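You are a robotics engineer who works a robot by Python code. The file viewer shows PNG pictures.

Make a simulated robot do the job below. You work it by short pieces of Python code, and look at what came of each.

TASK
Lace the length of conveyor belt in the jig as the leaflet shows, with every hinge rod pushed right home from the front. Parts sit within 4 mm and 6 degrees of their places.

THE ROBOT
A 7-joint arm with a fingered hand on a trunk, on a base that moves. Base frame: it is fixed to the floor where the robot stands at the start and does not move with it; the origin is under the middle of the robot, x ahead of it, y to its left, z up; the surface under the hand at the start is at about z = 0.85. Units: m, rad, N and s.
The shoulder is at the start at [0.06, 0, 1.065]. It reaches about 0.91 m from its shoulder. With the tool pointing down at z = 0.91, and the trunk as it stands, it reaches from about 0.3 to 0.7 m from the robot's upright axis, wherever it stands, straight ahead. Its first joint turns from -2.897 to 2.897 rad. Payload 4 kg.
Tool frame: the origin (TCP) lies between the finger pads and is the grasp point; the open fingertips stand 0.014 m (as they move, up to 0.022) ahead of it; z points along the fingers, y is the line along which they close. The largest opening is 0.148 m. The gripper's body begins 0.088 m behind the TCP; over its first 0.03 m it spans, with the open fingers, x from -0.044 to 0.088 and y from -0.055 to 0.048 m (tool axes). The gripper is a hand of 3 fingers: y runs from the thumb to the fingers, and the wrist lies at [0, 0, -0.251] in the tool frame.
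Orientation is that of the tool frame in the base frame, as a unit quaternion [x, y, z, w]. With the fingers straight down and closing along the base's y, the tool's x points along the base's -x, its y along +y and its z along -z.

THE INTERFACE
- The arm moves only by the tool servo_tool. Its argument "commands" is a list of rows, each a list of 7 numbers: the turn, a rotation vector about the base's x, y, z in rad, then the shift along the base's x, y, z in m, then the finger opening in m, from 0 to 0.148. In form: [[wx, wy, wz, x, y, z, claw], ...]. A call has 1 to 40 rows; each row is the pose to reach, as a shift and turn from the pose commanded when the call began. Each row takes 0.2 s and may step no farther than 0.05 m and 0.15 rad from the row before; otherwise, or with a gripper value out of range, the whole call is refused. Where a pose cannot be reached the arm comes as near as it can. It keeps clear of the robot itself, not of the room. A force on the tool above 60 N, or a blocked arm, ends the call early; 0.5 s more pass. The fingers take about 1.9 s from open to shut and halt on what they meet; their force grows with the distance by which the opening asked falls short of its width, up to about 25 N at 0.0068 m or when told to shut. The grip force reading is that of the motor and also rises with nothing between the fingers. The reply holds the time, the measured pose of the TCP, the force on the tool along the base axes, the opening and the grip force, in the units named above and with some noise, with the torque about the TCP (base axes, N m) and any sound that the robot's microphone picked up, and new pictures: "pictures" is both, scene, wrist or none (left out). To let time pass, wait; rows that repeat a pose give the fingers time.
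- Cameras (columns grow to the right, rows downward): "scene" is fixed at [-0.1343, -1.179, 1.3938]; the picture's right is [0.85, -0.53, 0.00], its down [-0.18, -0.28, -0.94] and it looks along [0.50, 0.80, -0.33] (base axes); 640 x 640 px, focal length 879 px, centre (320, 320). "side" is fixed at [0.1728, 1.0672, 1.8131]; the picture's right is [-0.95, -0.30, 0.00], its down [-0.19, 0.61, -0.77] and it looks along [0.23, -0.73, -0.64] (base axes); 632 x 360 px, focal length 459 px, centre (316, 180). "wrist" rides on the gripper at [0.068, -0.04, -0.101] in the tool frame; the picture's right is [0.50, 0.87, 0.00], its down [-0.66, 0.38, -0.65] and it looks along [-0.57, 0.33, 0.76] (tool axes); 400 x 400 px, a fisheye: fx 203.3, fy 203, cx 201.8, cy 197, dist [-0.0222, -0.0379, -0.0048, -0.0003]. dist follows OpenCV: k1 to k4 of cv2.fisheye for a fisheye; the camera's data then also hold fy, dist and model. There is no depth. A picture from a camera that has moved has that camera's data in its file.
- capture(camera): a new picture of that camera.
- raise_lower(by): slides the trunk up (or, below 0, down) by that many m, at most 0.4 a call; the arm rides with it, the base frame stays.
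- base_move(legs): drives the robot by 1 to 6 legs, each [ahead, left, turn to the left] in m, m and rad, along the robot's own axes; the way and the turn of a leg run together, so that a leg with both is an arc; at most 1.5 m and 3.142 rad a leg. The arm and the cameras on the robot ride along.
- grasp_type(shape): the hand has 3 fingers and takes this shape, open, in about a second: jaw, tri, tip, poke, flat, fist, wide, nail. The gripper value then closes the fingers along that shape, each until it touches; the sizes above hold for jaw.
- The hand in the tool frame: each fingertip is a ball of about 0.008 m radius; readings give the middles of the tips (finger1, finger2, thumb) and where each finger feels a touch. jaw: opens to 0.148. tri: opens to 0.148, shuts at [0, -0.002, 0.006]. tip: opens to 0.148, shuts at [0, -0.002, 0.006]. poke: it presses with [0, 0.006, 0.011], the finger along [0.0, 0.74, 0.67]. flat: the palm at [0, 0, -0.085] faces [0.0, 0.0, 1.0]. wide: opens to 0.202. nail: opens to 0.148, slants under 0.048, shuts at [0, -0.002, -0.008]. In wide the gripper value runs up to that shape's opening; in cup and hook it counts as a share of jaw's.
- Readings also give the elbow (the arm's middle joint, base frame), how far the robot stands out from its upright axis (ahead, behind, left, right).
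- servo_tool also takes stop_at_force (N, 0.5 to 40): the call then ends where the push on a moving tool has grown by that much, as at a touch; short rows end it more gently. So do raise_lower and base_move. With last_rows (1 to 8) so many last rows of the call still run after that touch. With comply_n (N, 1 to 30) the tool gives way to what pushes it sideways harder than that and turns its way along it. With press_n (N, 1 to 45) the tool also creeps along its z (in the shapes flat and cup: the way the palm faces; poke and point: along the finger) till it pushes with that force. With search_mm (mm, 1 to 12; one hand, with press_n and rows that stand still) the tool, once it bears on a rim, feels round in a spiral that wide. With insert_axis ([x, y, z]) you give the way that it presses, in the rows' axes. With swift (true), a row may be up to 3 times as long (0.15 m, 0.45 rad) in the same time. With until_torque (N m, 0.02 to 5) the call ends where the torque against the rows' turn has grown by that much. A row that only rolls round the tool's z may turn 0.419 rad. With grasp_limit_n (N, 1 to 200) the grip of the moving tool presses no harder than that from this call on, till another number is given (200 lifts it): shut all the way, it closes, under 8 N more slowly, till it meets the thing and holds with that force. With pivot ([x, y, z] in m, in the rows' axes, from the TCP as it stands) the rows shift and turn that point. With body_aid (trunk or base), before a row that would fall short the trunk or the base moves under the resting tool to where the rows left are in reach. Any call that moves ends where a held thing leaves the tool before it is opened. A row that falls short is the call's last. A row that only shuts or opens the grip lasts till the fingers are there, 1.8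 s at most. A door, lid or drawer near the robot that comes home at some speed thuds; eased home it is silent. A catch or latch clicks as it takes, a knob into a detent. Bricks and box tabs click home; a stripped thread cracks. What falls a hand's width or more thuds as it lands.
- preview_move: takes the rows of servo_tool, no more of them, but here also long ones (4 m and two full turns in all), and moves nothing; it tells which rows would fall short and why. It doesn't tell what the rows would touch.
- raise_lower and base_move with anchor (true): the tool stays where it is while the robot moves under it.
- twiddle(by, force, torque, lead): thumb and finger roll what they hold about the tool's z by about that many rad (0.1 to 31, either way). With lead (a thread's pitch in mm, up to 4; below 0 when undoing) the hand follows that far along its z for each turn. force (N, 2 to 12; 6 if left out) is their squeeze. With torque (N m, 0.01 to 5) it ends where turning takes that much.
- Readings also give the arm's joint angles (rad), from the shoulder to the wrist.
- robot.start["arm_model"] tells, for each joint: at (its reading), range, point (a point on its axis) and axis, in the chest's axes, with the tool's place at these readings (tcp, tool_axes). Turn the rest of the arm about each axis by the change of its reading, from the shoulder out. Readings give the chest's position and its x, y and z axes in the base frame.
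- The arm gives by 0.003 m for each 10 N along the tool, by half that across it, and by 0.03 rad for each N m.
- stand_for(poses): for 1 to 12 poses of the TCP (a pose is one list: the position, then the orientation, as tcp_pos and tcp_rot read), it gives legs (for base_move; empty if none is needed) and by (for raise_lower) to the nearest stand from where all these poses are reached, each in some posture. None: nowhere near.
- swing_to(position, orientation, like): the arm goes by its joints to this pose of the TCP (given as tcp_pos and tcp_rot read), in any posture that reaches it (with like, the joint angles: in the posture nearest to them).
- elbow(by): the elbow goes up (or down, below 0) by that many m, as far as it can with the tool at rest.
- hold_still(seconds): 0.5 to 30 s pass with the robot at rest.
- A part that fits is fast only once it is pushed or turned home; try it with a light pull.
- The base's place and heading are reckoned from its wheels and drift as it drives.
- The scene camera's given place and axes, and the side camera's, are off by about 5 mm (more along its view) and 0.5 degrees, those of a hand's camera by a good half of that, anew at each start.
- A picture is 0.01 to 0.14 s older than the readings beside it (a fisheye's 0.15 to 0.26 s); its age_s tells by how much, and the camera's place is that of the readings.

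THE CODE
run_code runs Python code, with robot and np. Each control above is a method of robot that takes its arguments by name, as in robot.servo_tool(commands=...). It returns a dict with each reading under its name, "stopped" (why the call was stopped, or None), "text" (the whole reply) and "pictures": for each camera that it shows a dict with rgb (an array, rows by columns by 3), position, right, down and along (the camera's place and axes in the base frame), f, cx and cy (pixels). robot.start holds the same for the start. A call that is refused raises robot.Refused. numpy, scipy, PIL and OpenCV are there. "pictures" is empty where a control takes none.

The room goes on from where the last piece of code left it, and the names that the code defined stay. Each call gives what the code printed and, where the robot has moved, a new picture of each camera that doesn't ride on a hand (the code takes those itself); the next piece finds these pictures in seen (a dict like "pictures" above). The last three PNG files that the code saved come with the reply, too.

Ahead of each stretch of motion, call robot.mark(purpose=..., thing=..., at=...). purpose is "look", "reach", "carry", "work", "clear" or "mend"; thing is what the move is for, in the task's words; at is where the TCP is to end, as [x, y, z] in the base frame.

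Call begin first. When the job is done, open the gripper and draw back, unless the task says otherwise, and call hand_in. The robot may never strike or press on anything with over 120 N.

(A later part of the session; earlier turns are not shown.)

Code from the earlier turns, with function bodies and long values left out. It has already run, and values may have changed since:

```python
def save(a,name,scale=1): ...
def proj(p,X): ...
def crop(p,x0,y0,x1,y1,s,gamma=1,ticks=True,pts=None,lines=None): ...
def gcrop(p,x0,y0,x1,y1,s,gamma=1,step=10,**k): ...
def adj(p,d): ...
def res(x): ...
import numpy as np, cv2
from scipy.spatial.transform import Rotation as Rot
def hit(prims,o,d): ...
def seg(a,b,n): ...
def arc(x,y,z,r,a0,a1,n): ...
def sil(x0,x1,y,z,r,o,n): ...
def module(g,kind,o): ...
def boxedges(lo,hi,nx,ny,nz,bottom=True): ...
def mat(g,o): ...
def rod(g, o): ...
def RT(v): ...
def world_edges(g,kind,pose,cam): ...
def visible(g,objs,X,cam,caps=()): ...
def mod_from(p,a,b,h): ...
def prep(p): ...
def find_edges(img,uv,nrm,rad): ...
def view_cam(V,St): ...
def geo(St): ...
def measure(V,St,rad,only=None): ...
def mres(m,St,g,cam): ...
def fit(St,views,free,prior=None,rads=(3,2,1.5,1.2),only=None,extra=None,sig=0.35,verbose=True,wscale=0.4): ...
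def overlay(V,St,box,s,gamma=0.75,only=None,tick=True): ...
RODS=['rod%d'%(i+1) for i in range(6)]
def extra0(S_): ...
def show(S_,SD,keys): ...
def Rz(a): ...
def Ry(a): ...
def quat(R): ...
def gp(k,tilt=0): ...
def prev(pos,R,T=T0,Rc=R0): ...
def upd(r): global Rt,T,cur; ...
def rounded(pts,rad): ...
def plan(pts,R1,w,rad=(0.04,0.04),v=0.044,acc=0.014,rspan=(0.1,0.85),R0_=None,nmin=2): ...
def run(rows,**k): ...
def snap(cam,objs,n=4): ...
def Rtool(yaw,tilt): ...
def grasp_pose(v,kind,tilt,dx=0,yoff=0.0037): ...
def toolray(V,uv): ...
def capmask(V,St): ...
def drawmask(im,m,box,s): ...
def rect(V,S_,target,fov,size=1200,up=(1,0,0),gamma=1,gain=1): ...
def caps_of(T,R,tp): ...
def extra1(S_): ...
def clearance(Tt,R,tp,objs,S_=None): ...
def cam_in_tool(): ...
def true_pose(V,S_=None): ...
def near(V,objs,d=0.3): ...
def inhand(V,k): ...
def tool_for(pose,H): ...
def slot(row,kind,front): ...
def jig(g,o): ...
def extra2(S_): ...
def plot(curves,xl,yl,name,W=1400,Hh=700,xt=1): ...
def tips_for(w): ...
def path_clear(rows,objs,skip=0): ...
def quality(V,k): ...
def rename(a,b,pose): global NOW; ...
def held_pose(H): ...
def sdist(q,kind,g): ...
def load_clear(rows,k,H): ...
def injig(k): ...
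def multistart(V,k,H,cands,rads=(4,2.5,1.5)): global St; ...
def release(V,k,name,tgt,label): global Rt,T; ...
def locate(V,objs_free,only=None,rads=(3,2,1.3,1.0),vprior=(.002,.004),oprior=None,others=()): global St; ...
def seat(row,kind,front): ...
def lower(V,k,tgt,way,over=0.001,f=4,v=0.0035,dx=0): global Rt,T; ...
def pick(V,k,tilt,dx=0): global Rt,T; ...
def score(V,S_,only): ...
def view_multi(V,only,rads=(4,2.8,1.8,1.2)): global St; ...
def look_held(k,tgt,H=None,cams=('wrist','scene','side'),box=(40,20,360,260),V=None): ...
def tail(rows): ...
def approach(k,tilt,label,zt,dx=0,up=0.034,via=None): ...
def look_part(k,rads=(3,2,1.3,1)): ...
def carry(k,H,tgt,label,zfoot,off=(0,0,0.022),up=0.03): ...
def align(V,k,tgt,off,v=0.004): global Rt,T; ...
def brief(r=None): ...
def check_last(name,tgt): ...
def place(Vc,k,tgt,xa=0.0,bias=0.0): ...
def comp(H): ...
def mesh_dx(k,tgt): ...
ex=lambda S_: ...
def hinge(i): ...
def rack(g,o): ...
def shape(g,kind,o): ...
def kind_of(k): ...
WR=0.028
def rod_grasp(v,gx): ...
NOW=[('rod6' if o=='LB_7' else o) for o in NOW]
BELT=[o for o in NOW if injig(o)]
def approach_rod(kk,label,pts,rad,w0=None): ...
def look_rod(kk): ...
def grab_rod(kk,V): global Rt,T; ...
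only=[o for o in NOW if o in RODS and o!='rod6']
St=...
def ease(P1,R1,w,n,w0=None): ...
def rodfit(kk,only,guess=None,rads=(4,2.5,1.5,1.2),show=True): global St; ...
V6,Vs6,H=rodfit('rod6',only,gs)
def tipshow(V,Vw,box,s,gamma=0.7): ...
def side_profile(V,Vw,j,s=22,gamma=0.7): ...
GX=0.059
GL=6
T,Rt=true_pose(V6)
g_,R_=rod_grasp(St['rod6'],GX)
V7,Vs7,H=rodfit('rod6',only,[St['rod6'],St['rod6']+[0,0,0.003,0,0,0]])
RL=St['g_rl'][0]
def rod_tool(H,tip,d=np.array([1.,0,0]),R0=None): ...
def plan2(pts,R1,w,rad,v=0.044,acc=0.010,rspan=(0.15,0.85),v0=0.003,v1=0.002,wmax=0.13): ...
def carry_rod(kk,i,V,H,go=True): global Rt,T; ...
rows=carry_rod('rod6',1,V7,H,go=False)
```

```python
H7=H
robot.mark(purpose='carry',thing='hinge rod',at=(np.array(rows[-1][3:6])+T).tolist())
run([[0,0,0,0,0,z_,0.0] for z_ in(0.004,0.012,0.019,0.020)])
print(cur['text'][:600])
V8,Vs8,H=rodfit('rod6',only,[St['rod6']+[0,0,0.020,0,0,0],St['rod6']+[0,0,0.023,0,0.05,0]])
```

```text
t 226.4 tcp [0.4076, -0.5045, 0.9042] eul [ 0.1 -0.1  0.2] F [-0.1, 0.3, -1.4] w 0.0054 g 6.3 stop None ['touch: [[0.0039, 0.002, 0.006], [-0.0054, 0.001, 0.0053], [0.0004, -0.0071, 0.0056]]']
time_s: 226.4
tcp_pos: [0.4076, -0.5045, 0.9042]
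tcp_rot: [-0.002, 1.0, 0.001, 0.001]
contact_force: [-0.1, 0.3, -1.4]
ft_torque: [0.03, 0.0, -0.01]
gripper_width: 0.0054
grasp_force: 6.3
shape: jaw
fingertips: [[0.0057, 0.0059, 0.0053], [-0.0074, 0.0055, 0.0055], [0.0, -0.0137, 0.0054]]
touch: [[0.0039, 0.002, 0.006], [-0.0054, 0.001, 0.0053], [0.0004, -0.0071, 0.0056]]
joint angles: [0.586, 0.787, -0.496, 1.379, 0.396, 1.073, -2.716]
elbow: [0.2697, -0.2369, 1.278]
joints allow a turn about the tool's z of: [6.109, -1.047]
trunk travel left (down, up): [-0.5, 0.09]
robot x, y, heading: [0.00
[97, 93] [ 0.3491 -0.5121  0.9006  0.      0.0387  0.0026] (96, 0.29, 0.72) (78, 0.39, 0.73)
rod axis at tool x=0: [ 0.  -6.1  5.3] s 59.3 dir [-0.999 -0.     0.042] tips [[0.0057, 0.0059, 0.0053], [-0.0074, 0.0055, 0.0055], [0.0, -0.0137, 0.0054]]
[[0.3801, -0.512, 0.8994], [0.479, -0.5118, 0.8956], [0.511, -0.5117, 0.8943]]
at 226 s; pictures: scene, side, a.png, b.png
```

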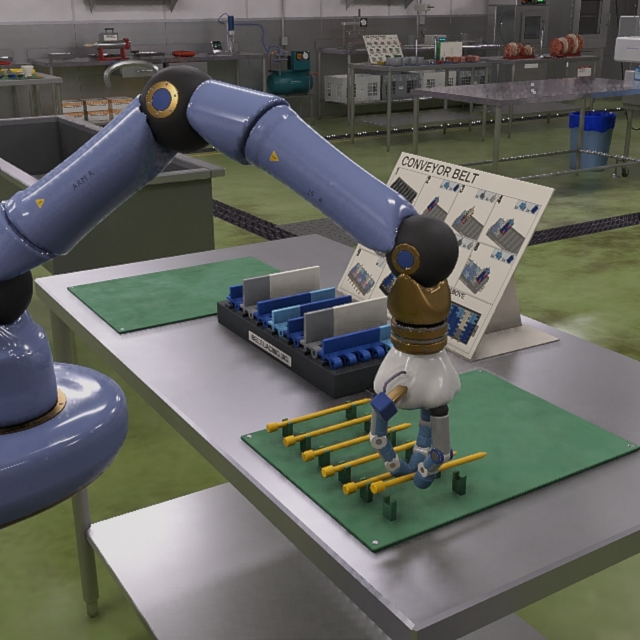

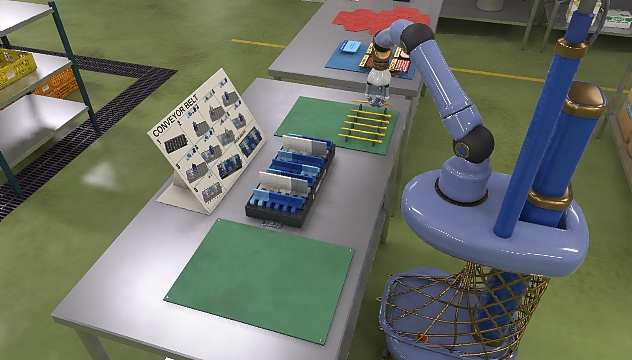

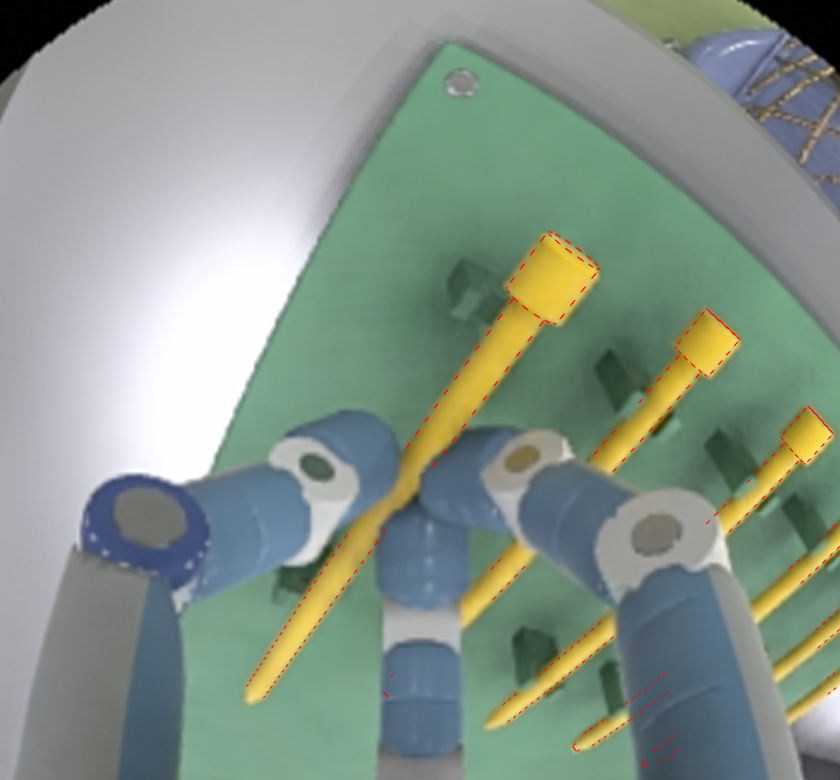

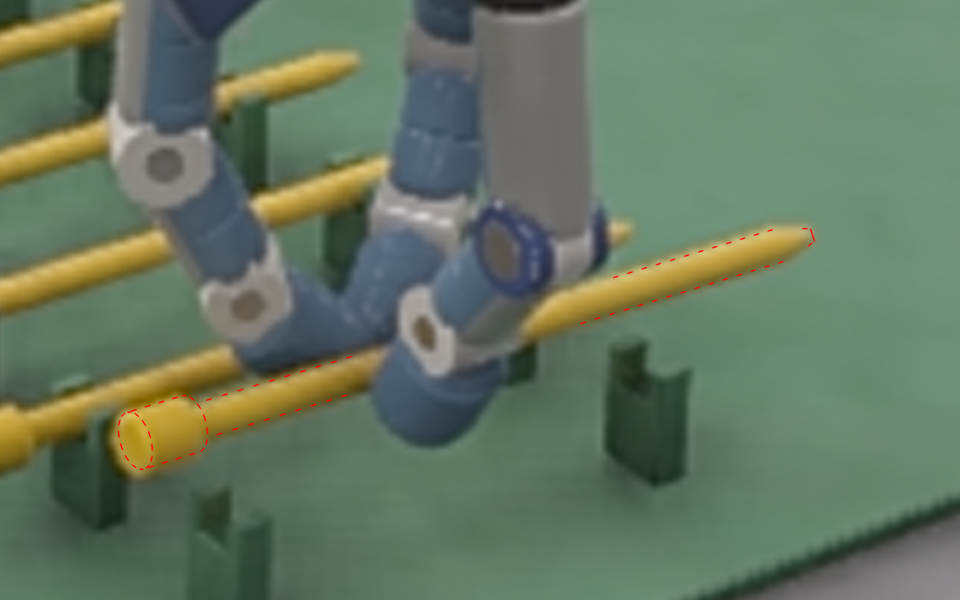

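```python
def pitchH(H,a):
    piv=H[0]+H[1][:,0]*GX; Q=Rot.from_rotvec([0,a,0]).as_matrix(); return piv+Q@(H[0]-piv),Q@H[1]
H8=pitchH(H7,0.016); print(H8[1][:,0])
upd(cur)
T,Rt=true_pose(V7); T=T+[0.0003,0.0003,0.020]
P,R=rod_tool(H8,hinge(1)+[-0.012,0,0.0005]); print(P,Rot.from_matrix(R@Rtool(0,0).T).as_rotvec())
rows=plan2([T+[0,0.012,0.018],[P[0]-0.016,-0.27,0.925],P+[-0.016,-0.004,0.002],P],R,0.0,rad=[0.015,0.05,0.016],v=0.044,acc=0.008,rspan=(0.2,0.8)); rows+=[rows[-1]]*2
print(len(rows),path_clear(rows,[o for o in NOW if o!='rod6']),load_clear(rows,'rod6',H8))
pv=robot.preview_move(commands=[[float(x) for x in r] for r in rows])['text']; assert pv.startswith('every row')
run(rows); print(cur['text'][:800])
V9=snap('wrist',NOW,4); Vs9=snap('scene',NOW,6); Vd9=snap('side',NOW,6)
St['rod6']=np.r_[P+R@H8[0],0,0,0]
view_multi(V9,BELT+['jig']); print(true_pose(V9)[0].round(4))
Tt_,R_t=true_pose(V9); d=R_t@H8[1][:,0]; St['rod6']=np.r_[Tt_+R_t@H8[0],0,-np.arcsin(d[2]),np.arctan2(d[1],d[0])]
save(overlay(V9,St,(20,80,260,320),4,only=BELT+['jig','rod6']),'a.png')
c=proj(view_cam(Vs9,St),np.array([hinge(1)]))[0].astype(int); print(c)
save(overlay(Vs9,St,(c[0]-100,c[1]-50,c[0]+50,c[1]+50),6,only=BELT+['jig','rod6']),'b.png')
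c=proj(view_cam(Vd9,St),np.array([hinge(1)]))[0].astype(int); print(c)
save(overlay(Vd9,St,(c[0]-30,c[1]-35,c[0]+80,c[1]+35),8,only=BELT+['jig','rod6']),'c.png')
```

```text
[-0.9995 -0.003   0.0301]
[0.3856 0.1177 0.9043] [ 0.     -0.0301  0.003 ]
22 {} {'jig': np.float64(10.8)}
t 230.9 tcp [0.3861, 0.1167, 0.9042] eul [-0.5 -1.4  0.1] F [-0.2, -0.3, 0.1] w 0.0054 g 6.0 stop None ['mean force: [0.0, -0.01, 0.13]', 'touch: [[0.003, 0.0019, 0.0057], [-0.0041, 0.0026, 0.0054], [-0.0002, -0.0076, 0.0065]]']
time_s: 230.9
tcp_pos: [0.3861, 0.1167, 0.9042]
tcp_rot: [-0.001, 1.0, -0.004, 0.012]
contact_force: [-0.2, -0.3, 0.1]
mean force: [0.0, -0.01, 0.13]
ft_torque: [-0.02, -0.01, 0.03]
gripper_width: 0.0054
grasp_force: 6.0
shape: jaw
fingertips: [[0.0057, 0.0059, 0.0053], [-0.0074, 0.0055, 0.0055], [0.0, -0.0137, 0.0054]]
touch: [[0.003, 0.0019, 0.0057], [-0.0041, 0.0026, 0.0054], [-0.0002, -0.0076, 0.0065]]
joint angles: [-0.716, 0.307, -0.185, 2.122, 0.059, 0.7, -1.07]
elbow: [0.1652, 0.0026, 1.3748]
joints allow a turn about the tool's z of: [5.061, -2.967]
trunk travel left (down, up): [-0.5, 0.09]
robot x, y, heading: [0.0021, -0.0795, 0.008]
stands out: [0.436, 0.285, 0.323, 0.299]
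chest position: [0.0009, -0.0797, 1.0652]
chest axes: [[1.0, 0.0064, 0.0], [-0.0064, 1.0, -0.0001], [0.0,
view [791, 791, 791, 790] [ 0.8 -0.3  0.1  1.1 -2.7 -0.3]
[0.3848 0.1175 0.9037]
[236 306]
[304 200]
at 231 s; pictures: scene, side, a.png, b.png, c.png
```

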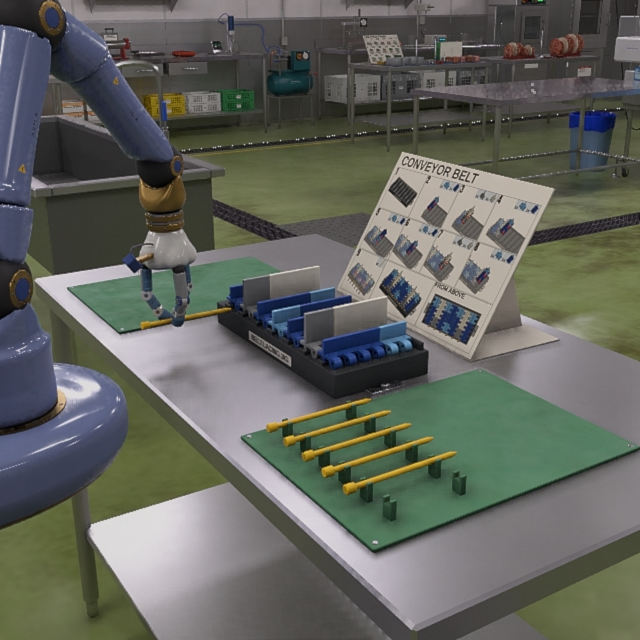

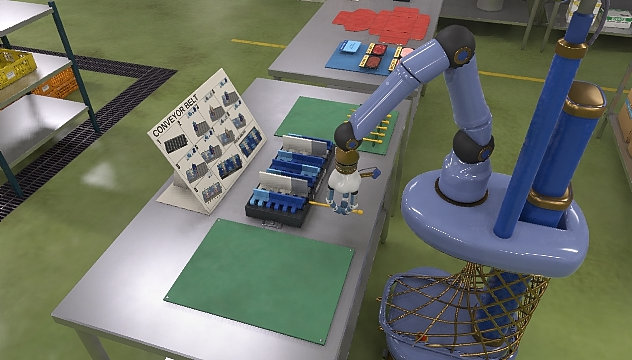

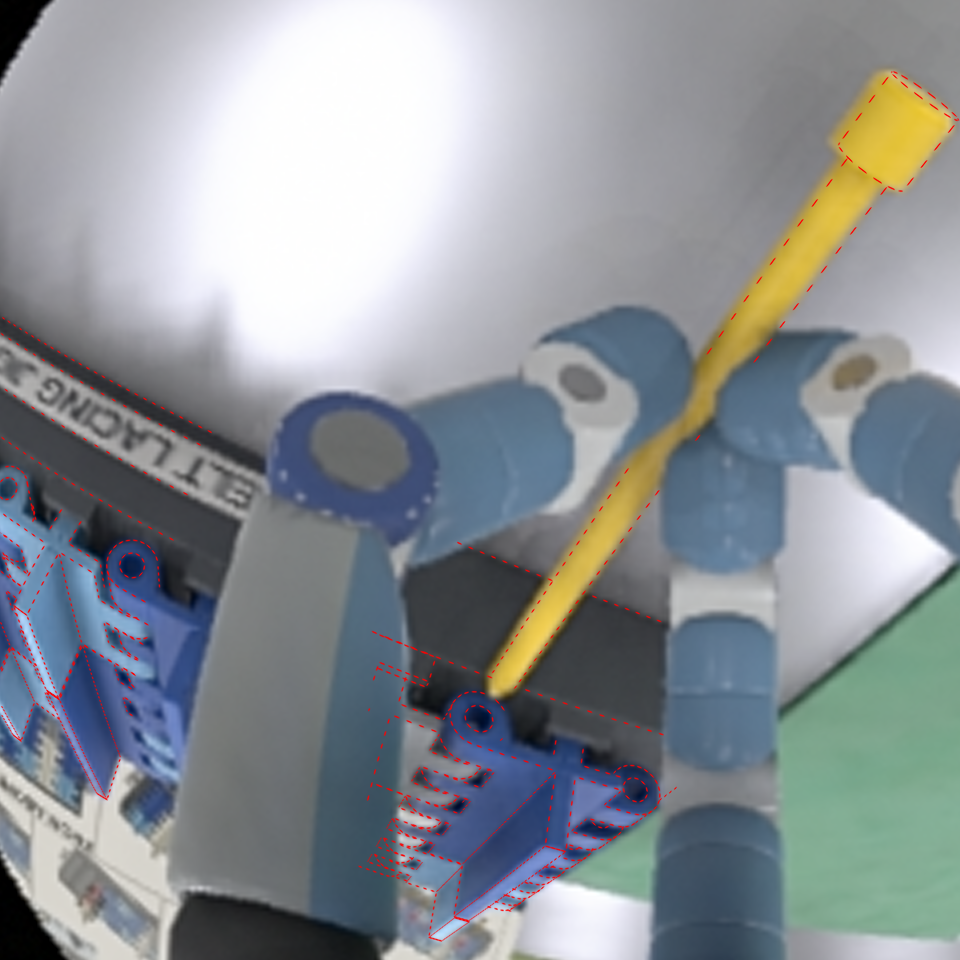

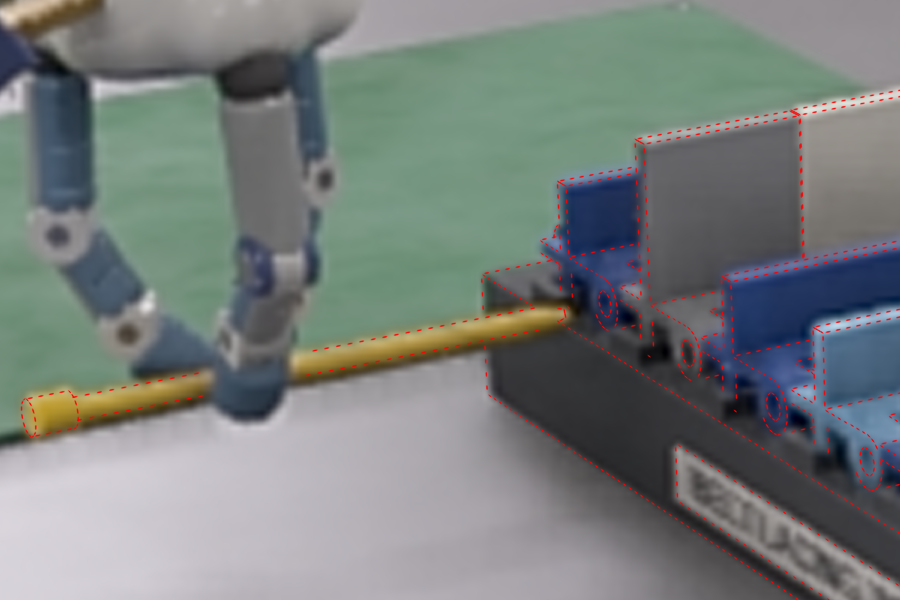

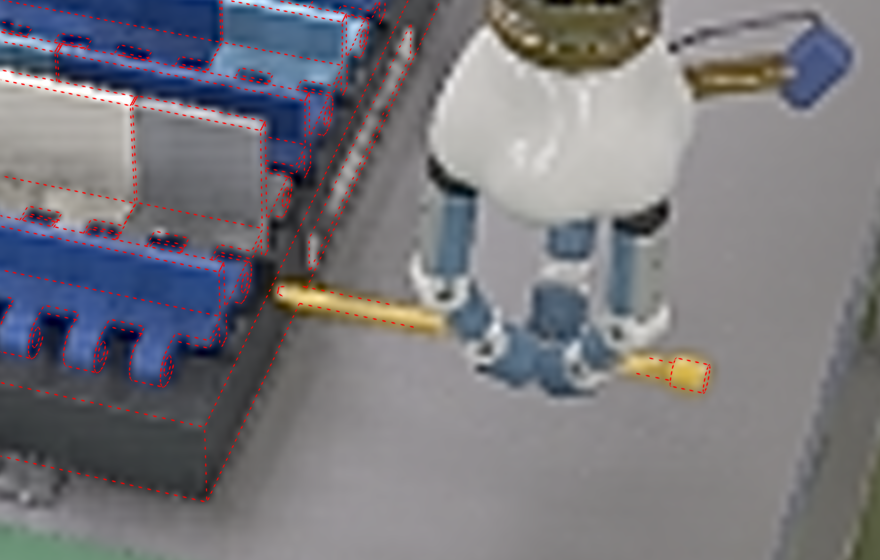

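```python
FRONT=['DB_1','GR_2','DB_3','LB_4','DB_5','GR_6','DB_7']; BACK=['LB_1','WH_2','LB_3','DB_4','LB_5','WH_6','LB_7']
def hole_line(i):
    """hole centres (front and back end) of the four modules on hinge i, as measured"""
    out={}
    for k_,sg in[(FRONT[i-1],-1),(FRONT[i],1),(BACK[i-1],-1),(BACK[i],1)]:
        Ro,t=RT(St[k_]); pts=[t+Ro@[x_,y_,St['g_zk'][0]] for x_ in(-0.0381,0.0381) for y_ in(-St['g_py'][0],St['g_py'][0])]
        pts=[p for p in pts if (p[1]-t[1])*sg>0]; pts.sort(key=lambda p:p[0]); out[k_]=np.array(pts)
    return out
for k_,v_ in hole_line(1).items(): print(k_,St[k_].round(4),((v_-hinge(1))*1000).round(1).tolist())
def fit_held(kk,i,V,Vs_,Vd_,rads=(3,2,1.3,1.0)):
    global St
    St,SD=fit(St,[V,Vs_,Vd_],{kk:[0,1,2,4,5]},{kk:(St[kk].copy(),[.004]*3+[.04]*3)},rads=rads,only=[kk],verbose=False)
    Ro,t=RT(St[kk]); tip=t+Ro@[RL,0,0]; H=inhand(V,kk); ax=H[1][:,0]; s=-H[0][0]/ax[0]
    print('q',quality(V,kk),quality(Vs_,kk),quality(Vd_,kk),'| tip-hole',((tip-hinge(i))*1000).round(1),'dir',Ro[:,0].round(4),'| pinch',((H[0]+s*ax)*1000).round(1),'s',round(s*1000,1),ax.round(3))
    return H
H=fit_held('rod6',1,V9,Vs9,Vd9)
S0=dict(St)
St,_=fit(St,[V9,Vs9,Vd9],{k_:[0,1,5] for k_ in['DB_1','GR_2']},{k_:(St[k_].copy(),[.0007]*3+[.01]*3) for k_ in['DB_1','GR_2']},rads=(1.5,1.2,1),only=['DB_1','GR_2'],verbose=False)
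for k_,v_ in hole_line(1).items(): print(k_,St[k_].round(4),((v_-hinge(1))*1000).round(1).tolist())
save(overlay(V9,St,(110,205,190,285),12,only=['DB_1','GR_2','rod6']),'a.png')
save(overlay(Vs9,St,(205,285,255,325),18,only=['DB_1','GR_2','rod6']),'b.png')
```

```text
DB_1 [ 0.5517  0.1378  0.888   0.      0.     -0.0007] [[12.3, -0.3, 0.0], [88.5, -0.4, 0.0]]
GR_2 [ 0.5267  0.0872  0.888   0.      0.     -0.0009] [[-12.7, -0.1, 0.0], [63.5, -0.1, 0.0]]
LB_1 [0.6282 0.1386 0.888  0.     0.     0.0057] [[89.0, 0.2, 0.0], [165.2, 0.6, 0.0]]
WH_2 [ 0.6024  0.0878  0.888   0.      0.     -0.0005] [[63.0, 0.5, 0.0], [139.2, 0.5, 0.0]]
q (93, 0.25, 0.8) (95, 0.18, 0.82) (63, 0.25, 0.92) | tip-hole [-12.7  -0.7  -0.3] dir [ 1.      0.0032 -0.0076] | pinch [ 0.  -5.8  7. ] s 58.7 [-0.999  0.002  0.034]
DB_1 [0.5518 0.1379 0.888  0.     0.     0.0004] [[12.4, -0.3, 0.0], [88.6, -0.3, 0.0]]
GR_2 [ 0.5267  0.0873  0.888   0.      0.     -0.0016] [[-12.7, -0.0, 0.0], [63.5, -0.1, 0.0]]
LB_1 [0.6282 0.1386 0.888  0.     0.     0.0057] [[89.0, 0.2, 0.0], [165.2, 0.6, 0.0]]
WH_2 [ 0.6024  0.0878  0.888   0.      0.     -0.0005] [[63.0, 0.5, 0.0], [139.2, 0.5, 0.0]]
at 231 s; pictures: a.png, b.png
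```

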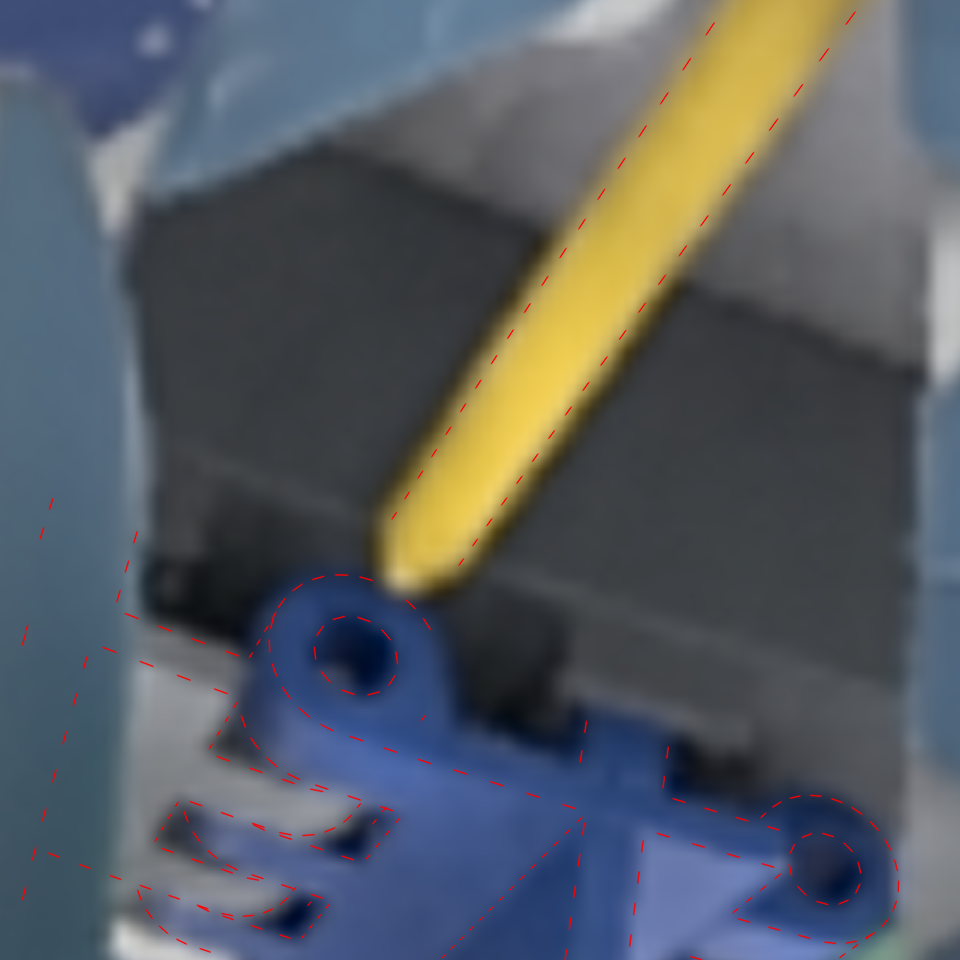

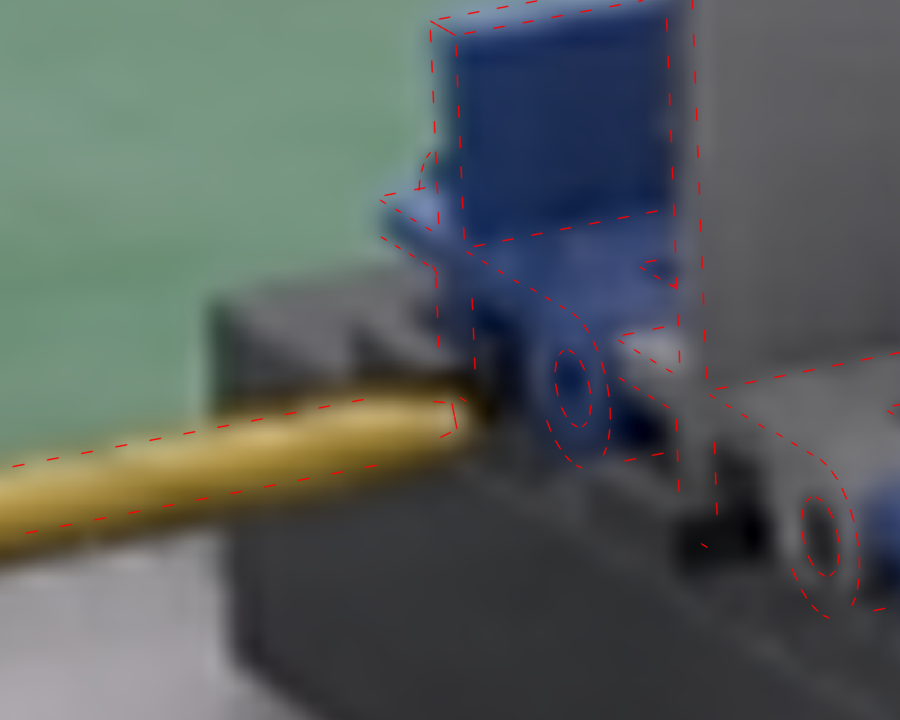

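```python
def depth_table(i,H,ds=(40,44,48,52,56,60,64)):
    for d_ in ds:
        P,R=rod_tool(H,hinge(i)+[d_/1000,0,0])
        print(d_,P.round(4),'shut',clearance(P,R,np.array(cur['fingertips']),BELT+['jig']),'open',clearance(P,R,tips_for(0.020),BELT+['jig']))
depth_table(1,H)
```

```text
40 [0.4374 0.1185 0.9032] shut {} open {}
44 [0.4414 0.1185 0.9032] shut {} open {'DB_1': 12.3}
48 [0.4454 0.1185 0.9032] shut {'DB_1': 14.4} open {'DB_1': 8.8}
52 [0.4494 0.1185 0.9032] shut {'DB_1': 10.7} open {'DB_1': 5.0, 'jig': 13.4}
56 [0.4534 0.1185 0.9032] shut {'DB_1': 7.1, 'jig': 14.8} open {'DB_1': 1.2, 'jig': 11.1}
60 [0.4574 0.1185 0.9032] shut {'DB_1': 3.6, 'jig': 11.9} open {'DB_1': -2.4, 'jig': 8.2}
64 [0.4614 0.1185 0.9032] shut {'DB_1': -0.0, 'jig': 9.3} open {'DB_1': -5.3, 'jig': 5.2}
at 231 s; pictures: none, as the robot has not moved
```

```python
def insert_rod(kk,i,V,H,depth,dy=0.0,dz=0.0001):
    global T,Rt
    T,Rt=true_pose(V); h=hinge(i)+[0,dy,dz]
    P0,R=rod_tool(H,h+[-0.004,0,0],R0=Rt); P1,_=rod_tool(H,h+[depth,0,0],R0=Rt)
    rv=Rot.from_matrix(R@Rt.T).as_rotvec()
    rows=[list(rv*u)+list((P0-T)*[ux,u,u])+[0.0] for u,ux in[(0.6,0.4),(1,1)]]
    n=int(np.ceil((P1-P0)[0]/0.005))
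    rows+=[list(rv)+list(P0+(P1-P0)*j/n-T)+[0.0] for j in range(1,n+1)]
    print('turn',rv.round(4),'shift',((P0-T)*1000).round(1))
    robot.mark(purpose='work',thing='hinge rod',at=P1.tolist())
    run(rows+[rows[-1]],stop_at_force=4)
    St[kk]=np.r_[h+[depth-RL,0,0],0,0,0]
def look_in(kk,i,fitrod=True):
    global St
    V=snap('wrist',NOW,4); Vs_=snap('scene',NOW,6); Vd_=snap('side',NOW,6)
    view_multi(V,BELT+['jig']); print('true',true_pose(V)[0].round(4))
    H=fit_held(kk,i,V,Vs_,Vd_,rads=(4,2.5,1.5,1.0)) if fitrod else None
    save(overlay(V,St,(20,70,280,330),3.6,only=BELT+['jig',kk]),'a.png')
    c=proj(view_cam(Vs_,St),np.array([hinge(i)]))[0].astype(int)
    save(overlay(Vs_,St,(c[0]-90,c[1]-55,c[0]+60,c[1]+45),6,only=BELT+['jig',kk]),'b.png')
    return V,Vs_,Vd_,H
insert_rod('rod6',1,V9,H,0.054,dy=-0.0002)
V10,Vs10,Vd10,H10=look_in('rod6',1)
```

```text
turn [ 0.     -0.0076 -0.0032] shift [ 8.6  0.8 -0.4]
t 234.1 tcp [0.452, 0.1174, 0.9058] eul [-0.1 -1.9  0.1] F [0.0, -0.5, 0.2] w 0.0054 g 6.0 stop None ['touch: [[0.003, 0.0017, 0.0054], [-0.0032, 0.0022, 0.0063], [0.0003, -0.0069, 0.0078]]']
view [768, 767, 767, 767, 650] [-2.5  0.9 -0.3  1.5 -3.7  0.3]
true [0.4505 0.1183 0.9051]
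q (69, 0.32, 0.75) (64, 0.56, 0.55) (43, 0.52, 0.56) | tip-hole [53.2 -1.8  5.3] dir [ 0.9994 -0.0146  0.032 ] | pinch [ 0.  -5.9  6.9] s 58.5 [-1.    -0.017  0.006]
at 234 s; pictures: scene, side, a.png, b.png
```

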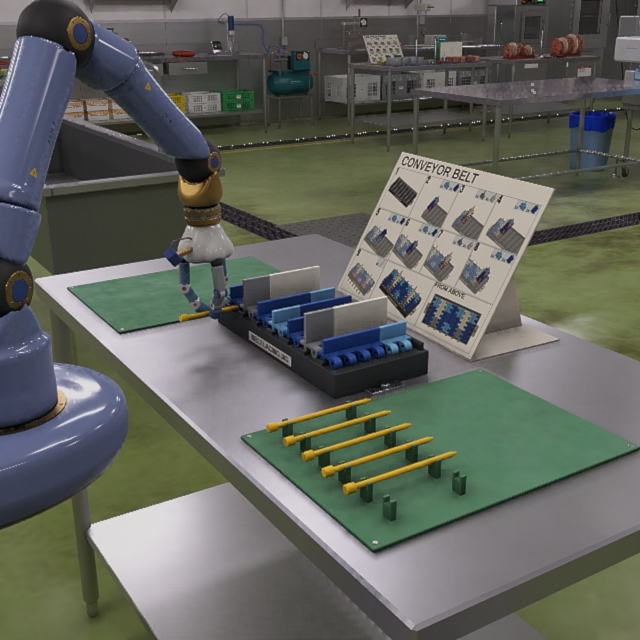

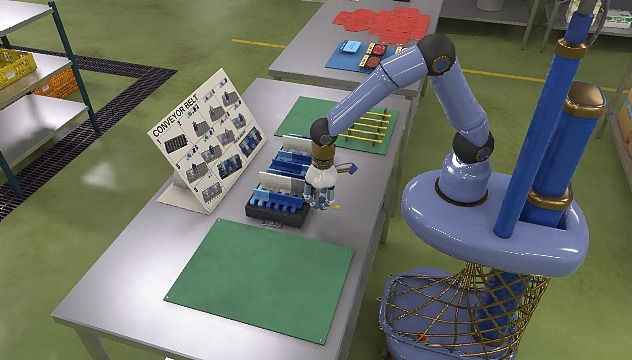

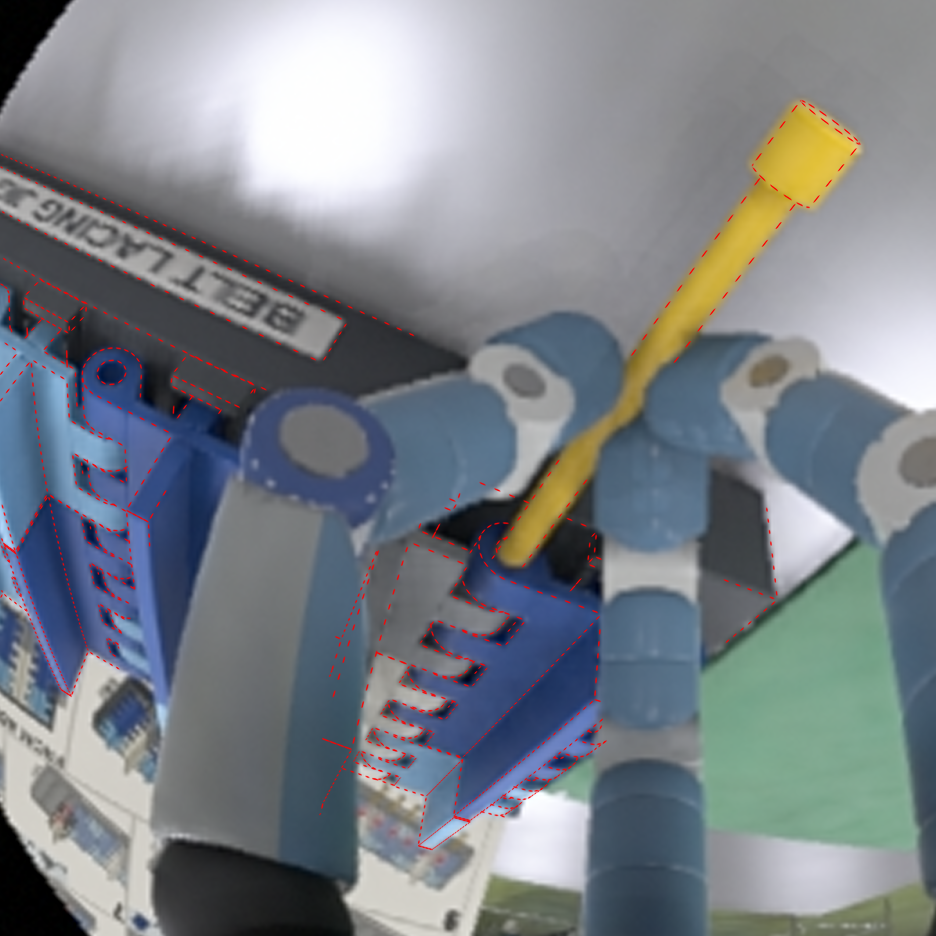

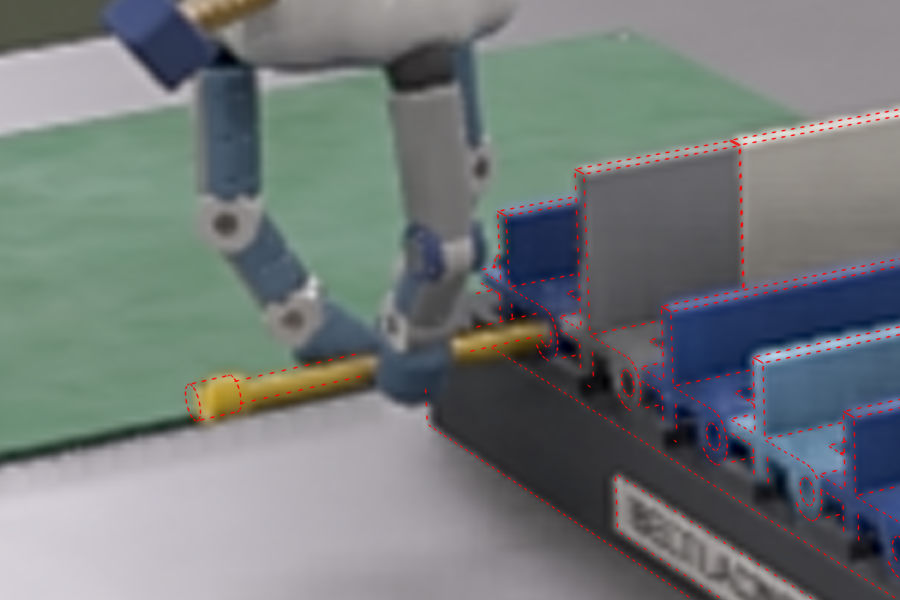

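```python
def next_rod(prev,kk):
    global T,Rt,NOW
    upd(cur); T=np.array(cur['tcp_pos'])+[-0.0005,0.0008,-0.0005]
    g_,R_=rod_grasp(St[kk],GX); hv=g_+[0,0,0.020]
    pts=[T+[-0.006,0,0.034],np.array([0.412,T[1]-0.06,T[2]+0.036]),hv+[0,0.004,0.018],hv]
    if T[1]-0.06<hv[1]+0.08: pts.pop(1)
    rad=[0.02,0.03,0.016] if len(pts)==4 else [0.02,0.016]
    rows=[[0]*6+[0.020]]+plan2(pts,R_,lambda u:0.020 if u<0.25 else WR,rad=rad,v=0.044,acc=0.009,rspan=(0.2,0.8)); rows+=[rows[-1]]*2
    cl=path_clear(rows,[o for o in NOW if o!=prev]); print(len(rows),'rows; clear',cl,'own rod',path_clear(rows[3:],[prev]))
    assert min(list(cl.values())+[9])>0.5
    pv=robot.preview_move(commands=[[float(x) for x in r] for r in rows])['text']; assert pv.startswith('every row'),pv
    robot.mark(purpose='clear',thing='hinge rod',at=T.tolist())
    run(rows[:1])
    robot.mark(purpose='reach',thing='hinge rod',at=g_.tolist())
    run(rows[1:])
def look_rack(kk):
    global St
    V=snap('wrist',NOW,4); Vs_=snap('scene',NOW,6); old=St[kk].copy()
    only=[o for o in NOW if o in ONRACK]
    locate(V,{},only=only,rads=(4,2.5,1.5),vprior=(.0012,.003))
    locate(V,{kk:[0,1,5]},only=only,rads=(2,1.3,1),vprior=(.0012,.003),oprior={kk:(old,[.001]*3+[.003]*3)},others=[Vs_])
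    V['q']=quality(V,kk); print('moved',((St[kk]-old)[[0,1,5]]*1000).round(1),'quality',V['q'],'read-true',((V['tcp']-true_pose(V)[0])*1000).round(1))
    save(overlay(V,St,(60,20,340,280),3,only=only),'a.png')
    save(overlay(Vs_,St,(160,260,400,400),4,only=[o for o in RODS if o not in ONRACK]+BELT),'b.png'); return V,Vs_
ONRACK=['rod1','rod2','rod3','rod4','rod5']
next_rod('rod6','rod5')
Vh,Vhs=look_rack('rod5')
```

```text
23 rows; clear {'DB_1': 3.9, 'jig': 13.9, 'rod5': 13.9, 'rack5': 12.6} own rod {}
t 235.1 tcp [0.4521, 0.1175, 0.906] eul [-0.2 -2.1  0.1] F [0.5, -0.3, -0.4] w 0.0203 g 0.1 stop None ['mean force: [0.37, -0.05, -0.02]']
t 239.5 tcp [0.403, -0.4581, 0.9055] eul [-0.2  0.1 -0.1] F [0.2, -0.5, -0.4] w 0.0269 g 0.0 stop None ['mean force: [0.11, -0.54, -0.39]']
 view [ 0.6 -0.4  0.5  1.6 -2.7  1.4]
moved [0.3 0.3 0.9] quality (103, 0.27, 0.86) read-true [-0.6  0.9  0.7]
at 240 s; pictures: scene, side, a.png, b.png
```

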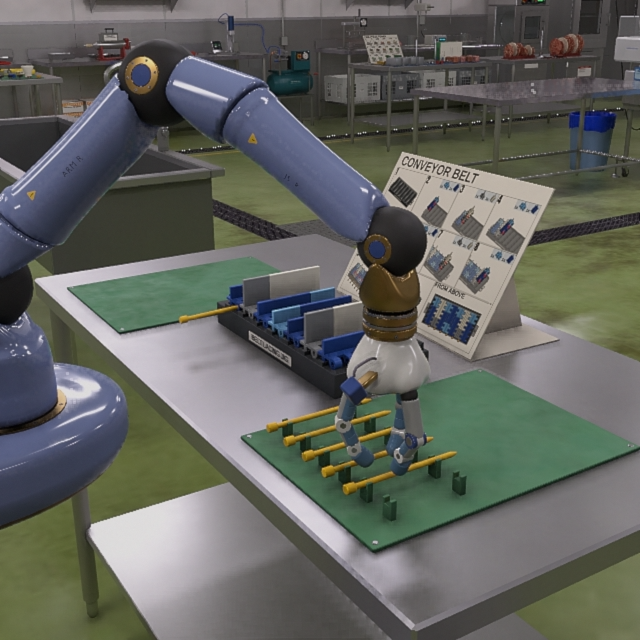

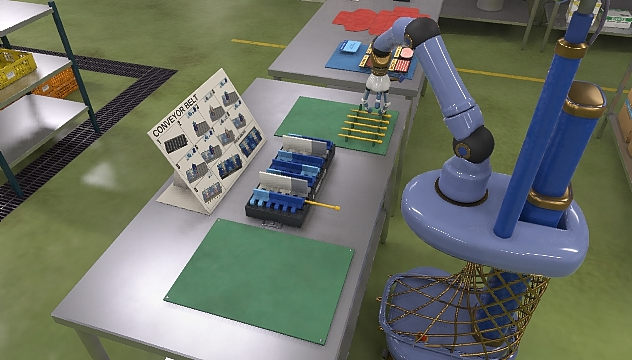

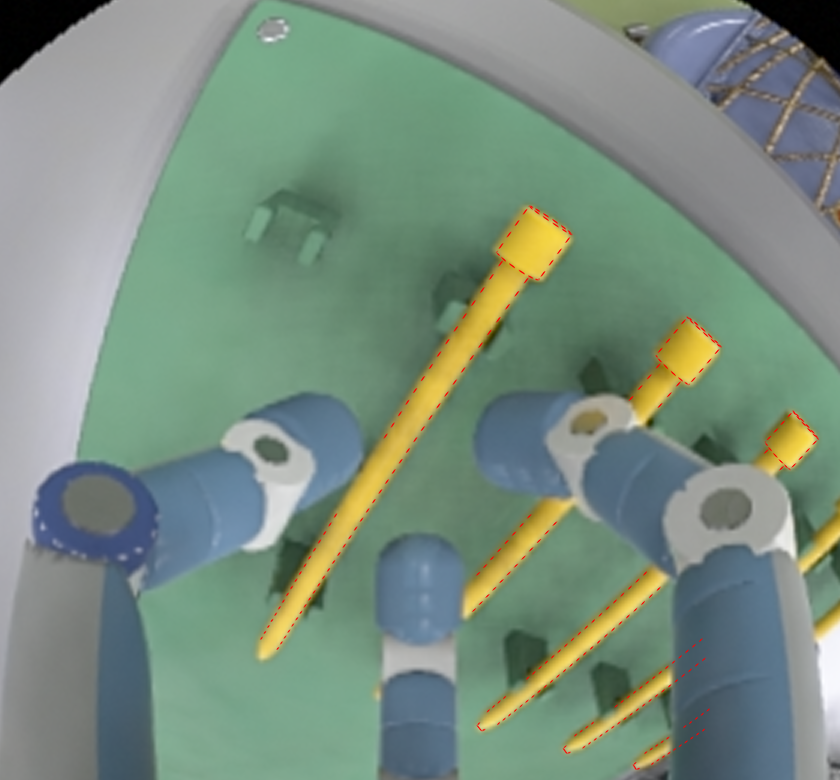

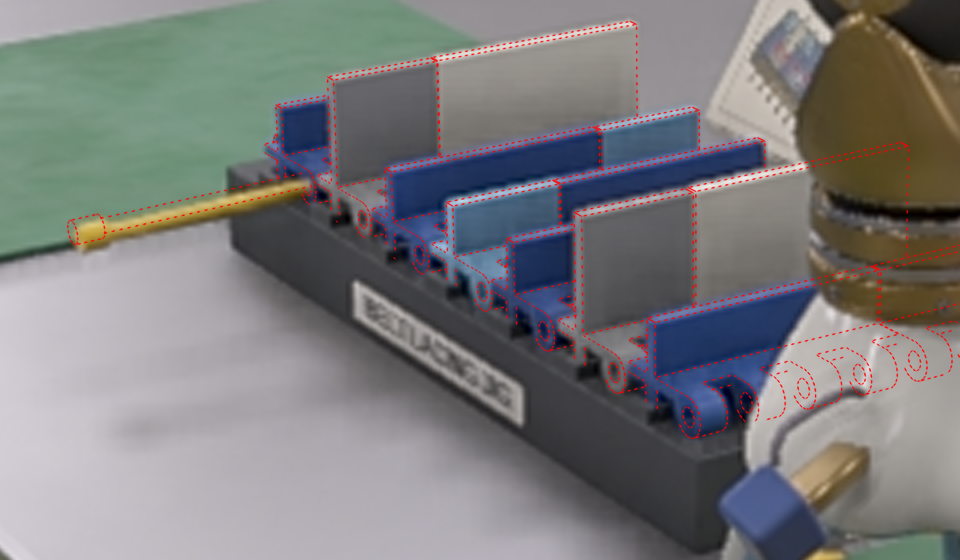

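```python
ROFF=np.array([0,-0.0053,0.0085])
for gx in(0.056,0.059,0.062,0.065):
    g_,R_=rod_grasp(St['rod5'],gx)
    print(gx,[clearance(g_,R_,tips_for(w_),['rack5','rack4','rod4','rod5']) for w_ in(0.028,0.024,0.020,0.012)])
depth_table(2,H,ds=(40,42,44,46,48,50))
```

```text
0.056 [{'rack5': -1.1, 'rack4': 7.9, 'rod4': 12.3, 'rod5': 3.3}, {'rack5': -1.1, 'rack4': 8.6, 'rod4': 12.7, 'rod5': 1.7}, {'rack5': -0.9, 'rack4': 9.3, 'rod4': 13.1, 'rod5': -0.3}, {'rack5': -0.1, 'rack4': 9.9, 'rod4': 14.0, 'rod5': -4.3}]
0.059 [{'rack5': 0.4, 'rack4': 7.9, 'rod4': 12.3, 'rod5': 3.3}, {'rack5': 0.6, 'rack4': 8.7, 'rod4': 12.7, 'rod5': 1.7}, {'rack5': 0.9, 'rack4': 9.3, 'rod4': 13.1, 'rod5': -0.3}, {'rack5': 1.8, 'rack4': 9.9, 'rod4': 14.0, 'rod5': -4.3}]
0.062 [{'rack5': 2.1, 'rack4': 8.0, 'rod4': 12.3, 'rod5': 3.3}, {'rack5': 2.5, 'rack4': 8.7, 'rod4': 12.7, 'rod5': 1.7}, {'rack5': 2.9, 'rack4': 9.4, 'rod4': 13.1, 'rod5': -0.3}, {'rack5': 4.0, 'rack4': 10.0, 'rod4': 14.0, 'rod5': -4.3}]
0.065 [{'rack5': 4.1, 'rack4': 8.3, 'rod4': 12.3, 'rod5': 3.3}, {'rack5': 4.5, 'rack4': 9.1, 'rod4': 12.7, 'rod5': 1.7}, {'rack5': 5.0, 'rack4': 9.4, 'rod4': 13.1, 'rod5': -0.3}, {'rack5': 6.1, 'rack4': 10.4, 'rod4': 14.0, 'rod5': -4.3}]
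40 [0.4374 0.0677 0.9032] shut {'GR_2': 7.9} open {'GR_2': 9.7}
42 [0.4394 0.0677 0.9032] shut {'GR_2': 5.9} open {'GR_2': 7.8}
44 [0.4414 0.0677 0.9032] shut {'GR_2': 4.0} open {'GR_2': 5.8}
46 [0.4434 0.0677 0.9032] shut {'GR_2': 2.1} open {'GR_2': 3.9}
48 [0.4454 0.0677 0.9032] shut {'GR_2': 0.2, 'jig': 14.8} open {'GR_2': 2.0}
50 [0.4474 0.0677 0.9032] shut {'GR_2': -1.6, 'jig': 13.5} open {'GR_2': 0.1, 'jig': 14.7}
at 240 s; pictures: none, as the robot has not moved
```

```python
GX=0.062; WR=0.025
def grab_rod(kk,V):
    global T,Rt,ONRACK
    T,Rt=true_pose(V); g_,R_=rod_grasp(St[kk],GX)
    rows=ease(g_,R_,WR,4)
    cl=path_clear(rows,NOW); print(len(rows),'rows, clear',cl,((g_-T)*1000).round(1))
    assert min(list(cl.values())+[9])>0.5
    rows+=[list(rows[-1][:6])+[0.0]]*2
    run(rows,grasp_limit_n=GL)
    ONRACK=[o for o in ONRACK if o!=kk]
    return rodfit(kk,ONRACK or [kk],[St[kk],St[kk]+[0,0,0.003,0,0.02,0]])
Vg,Vgs,H=grab_rod('rod5',Vh)
```

```text
4 rows, clear {'rod5': 2.2, 'rack5': 2.3, 'rack4': 8.6, 'rod4': 12.6} [  2.1   0.2 -20.1]
t 241.9 tcp [0.405, -0.4599, 0.8847] eul [-0.2  0.1 -0.1] F [-0.8, -0.1, 0.7] w 0.0057 g 6.2 stop None ['mean force: [0.01, 0.38, 0.67]', 'touch: [[0.0069, 0.0001, 0.0073], [-0.0082, 0.0003, 0.0059], [0.0003, -0.0076, 0.0067]]']
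[92, 89] [ 0.3439 -0.4665  0.877   0.      0.0041  0.0072] (87, 0.37, 0.82) (74, 0.31, 0.69)
rod axis at tool x=0: [ 0.  -6.2  8.3] s 61.8 dir [-1.     0.008  0.004] tips [[0.0077, 0.0062, 0.0064], [-0.0079, 0.0056, 0.0051], [-0.0004, -0.013, 0.006]]
[[0.3749, -0.4663, 0.8769], [0.4739, -0.4656, 0.8765], [0.5059, -0.4653, 0.8763]]
at 242 s; pictures: scene, side, a.png, b.png
```

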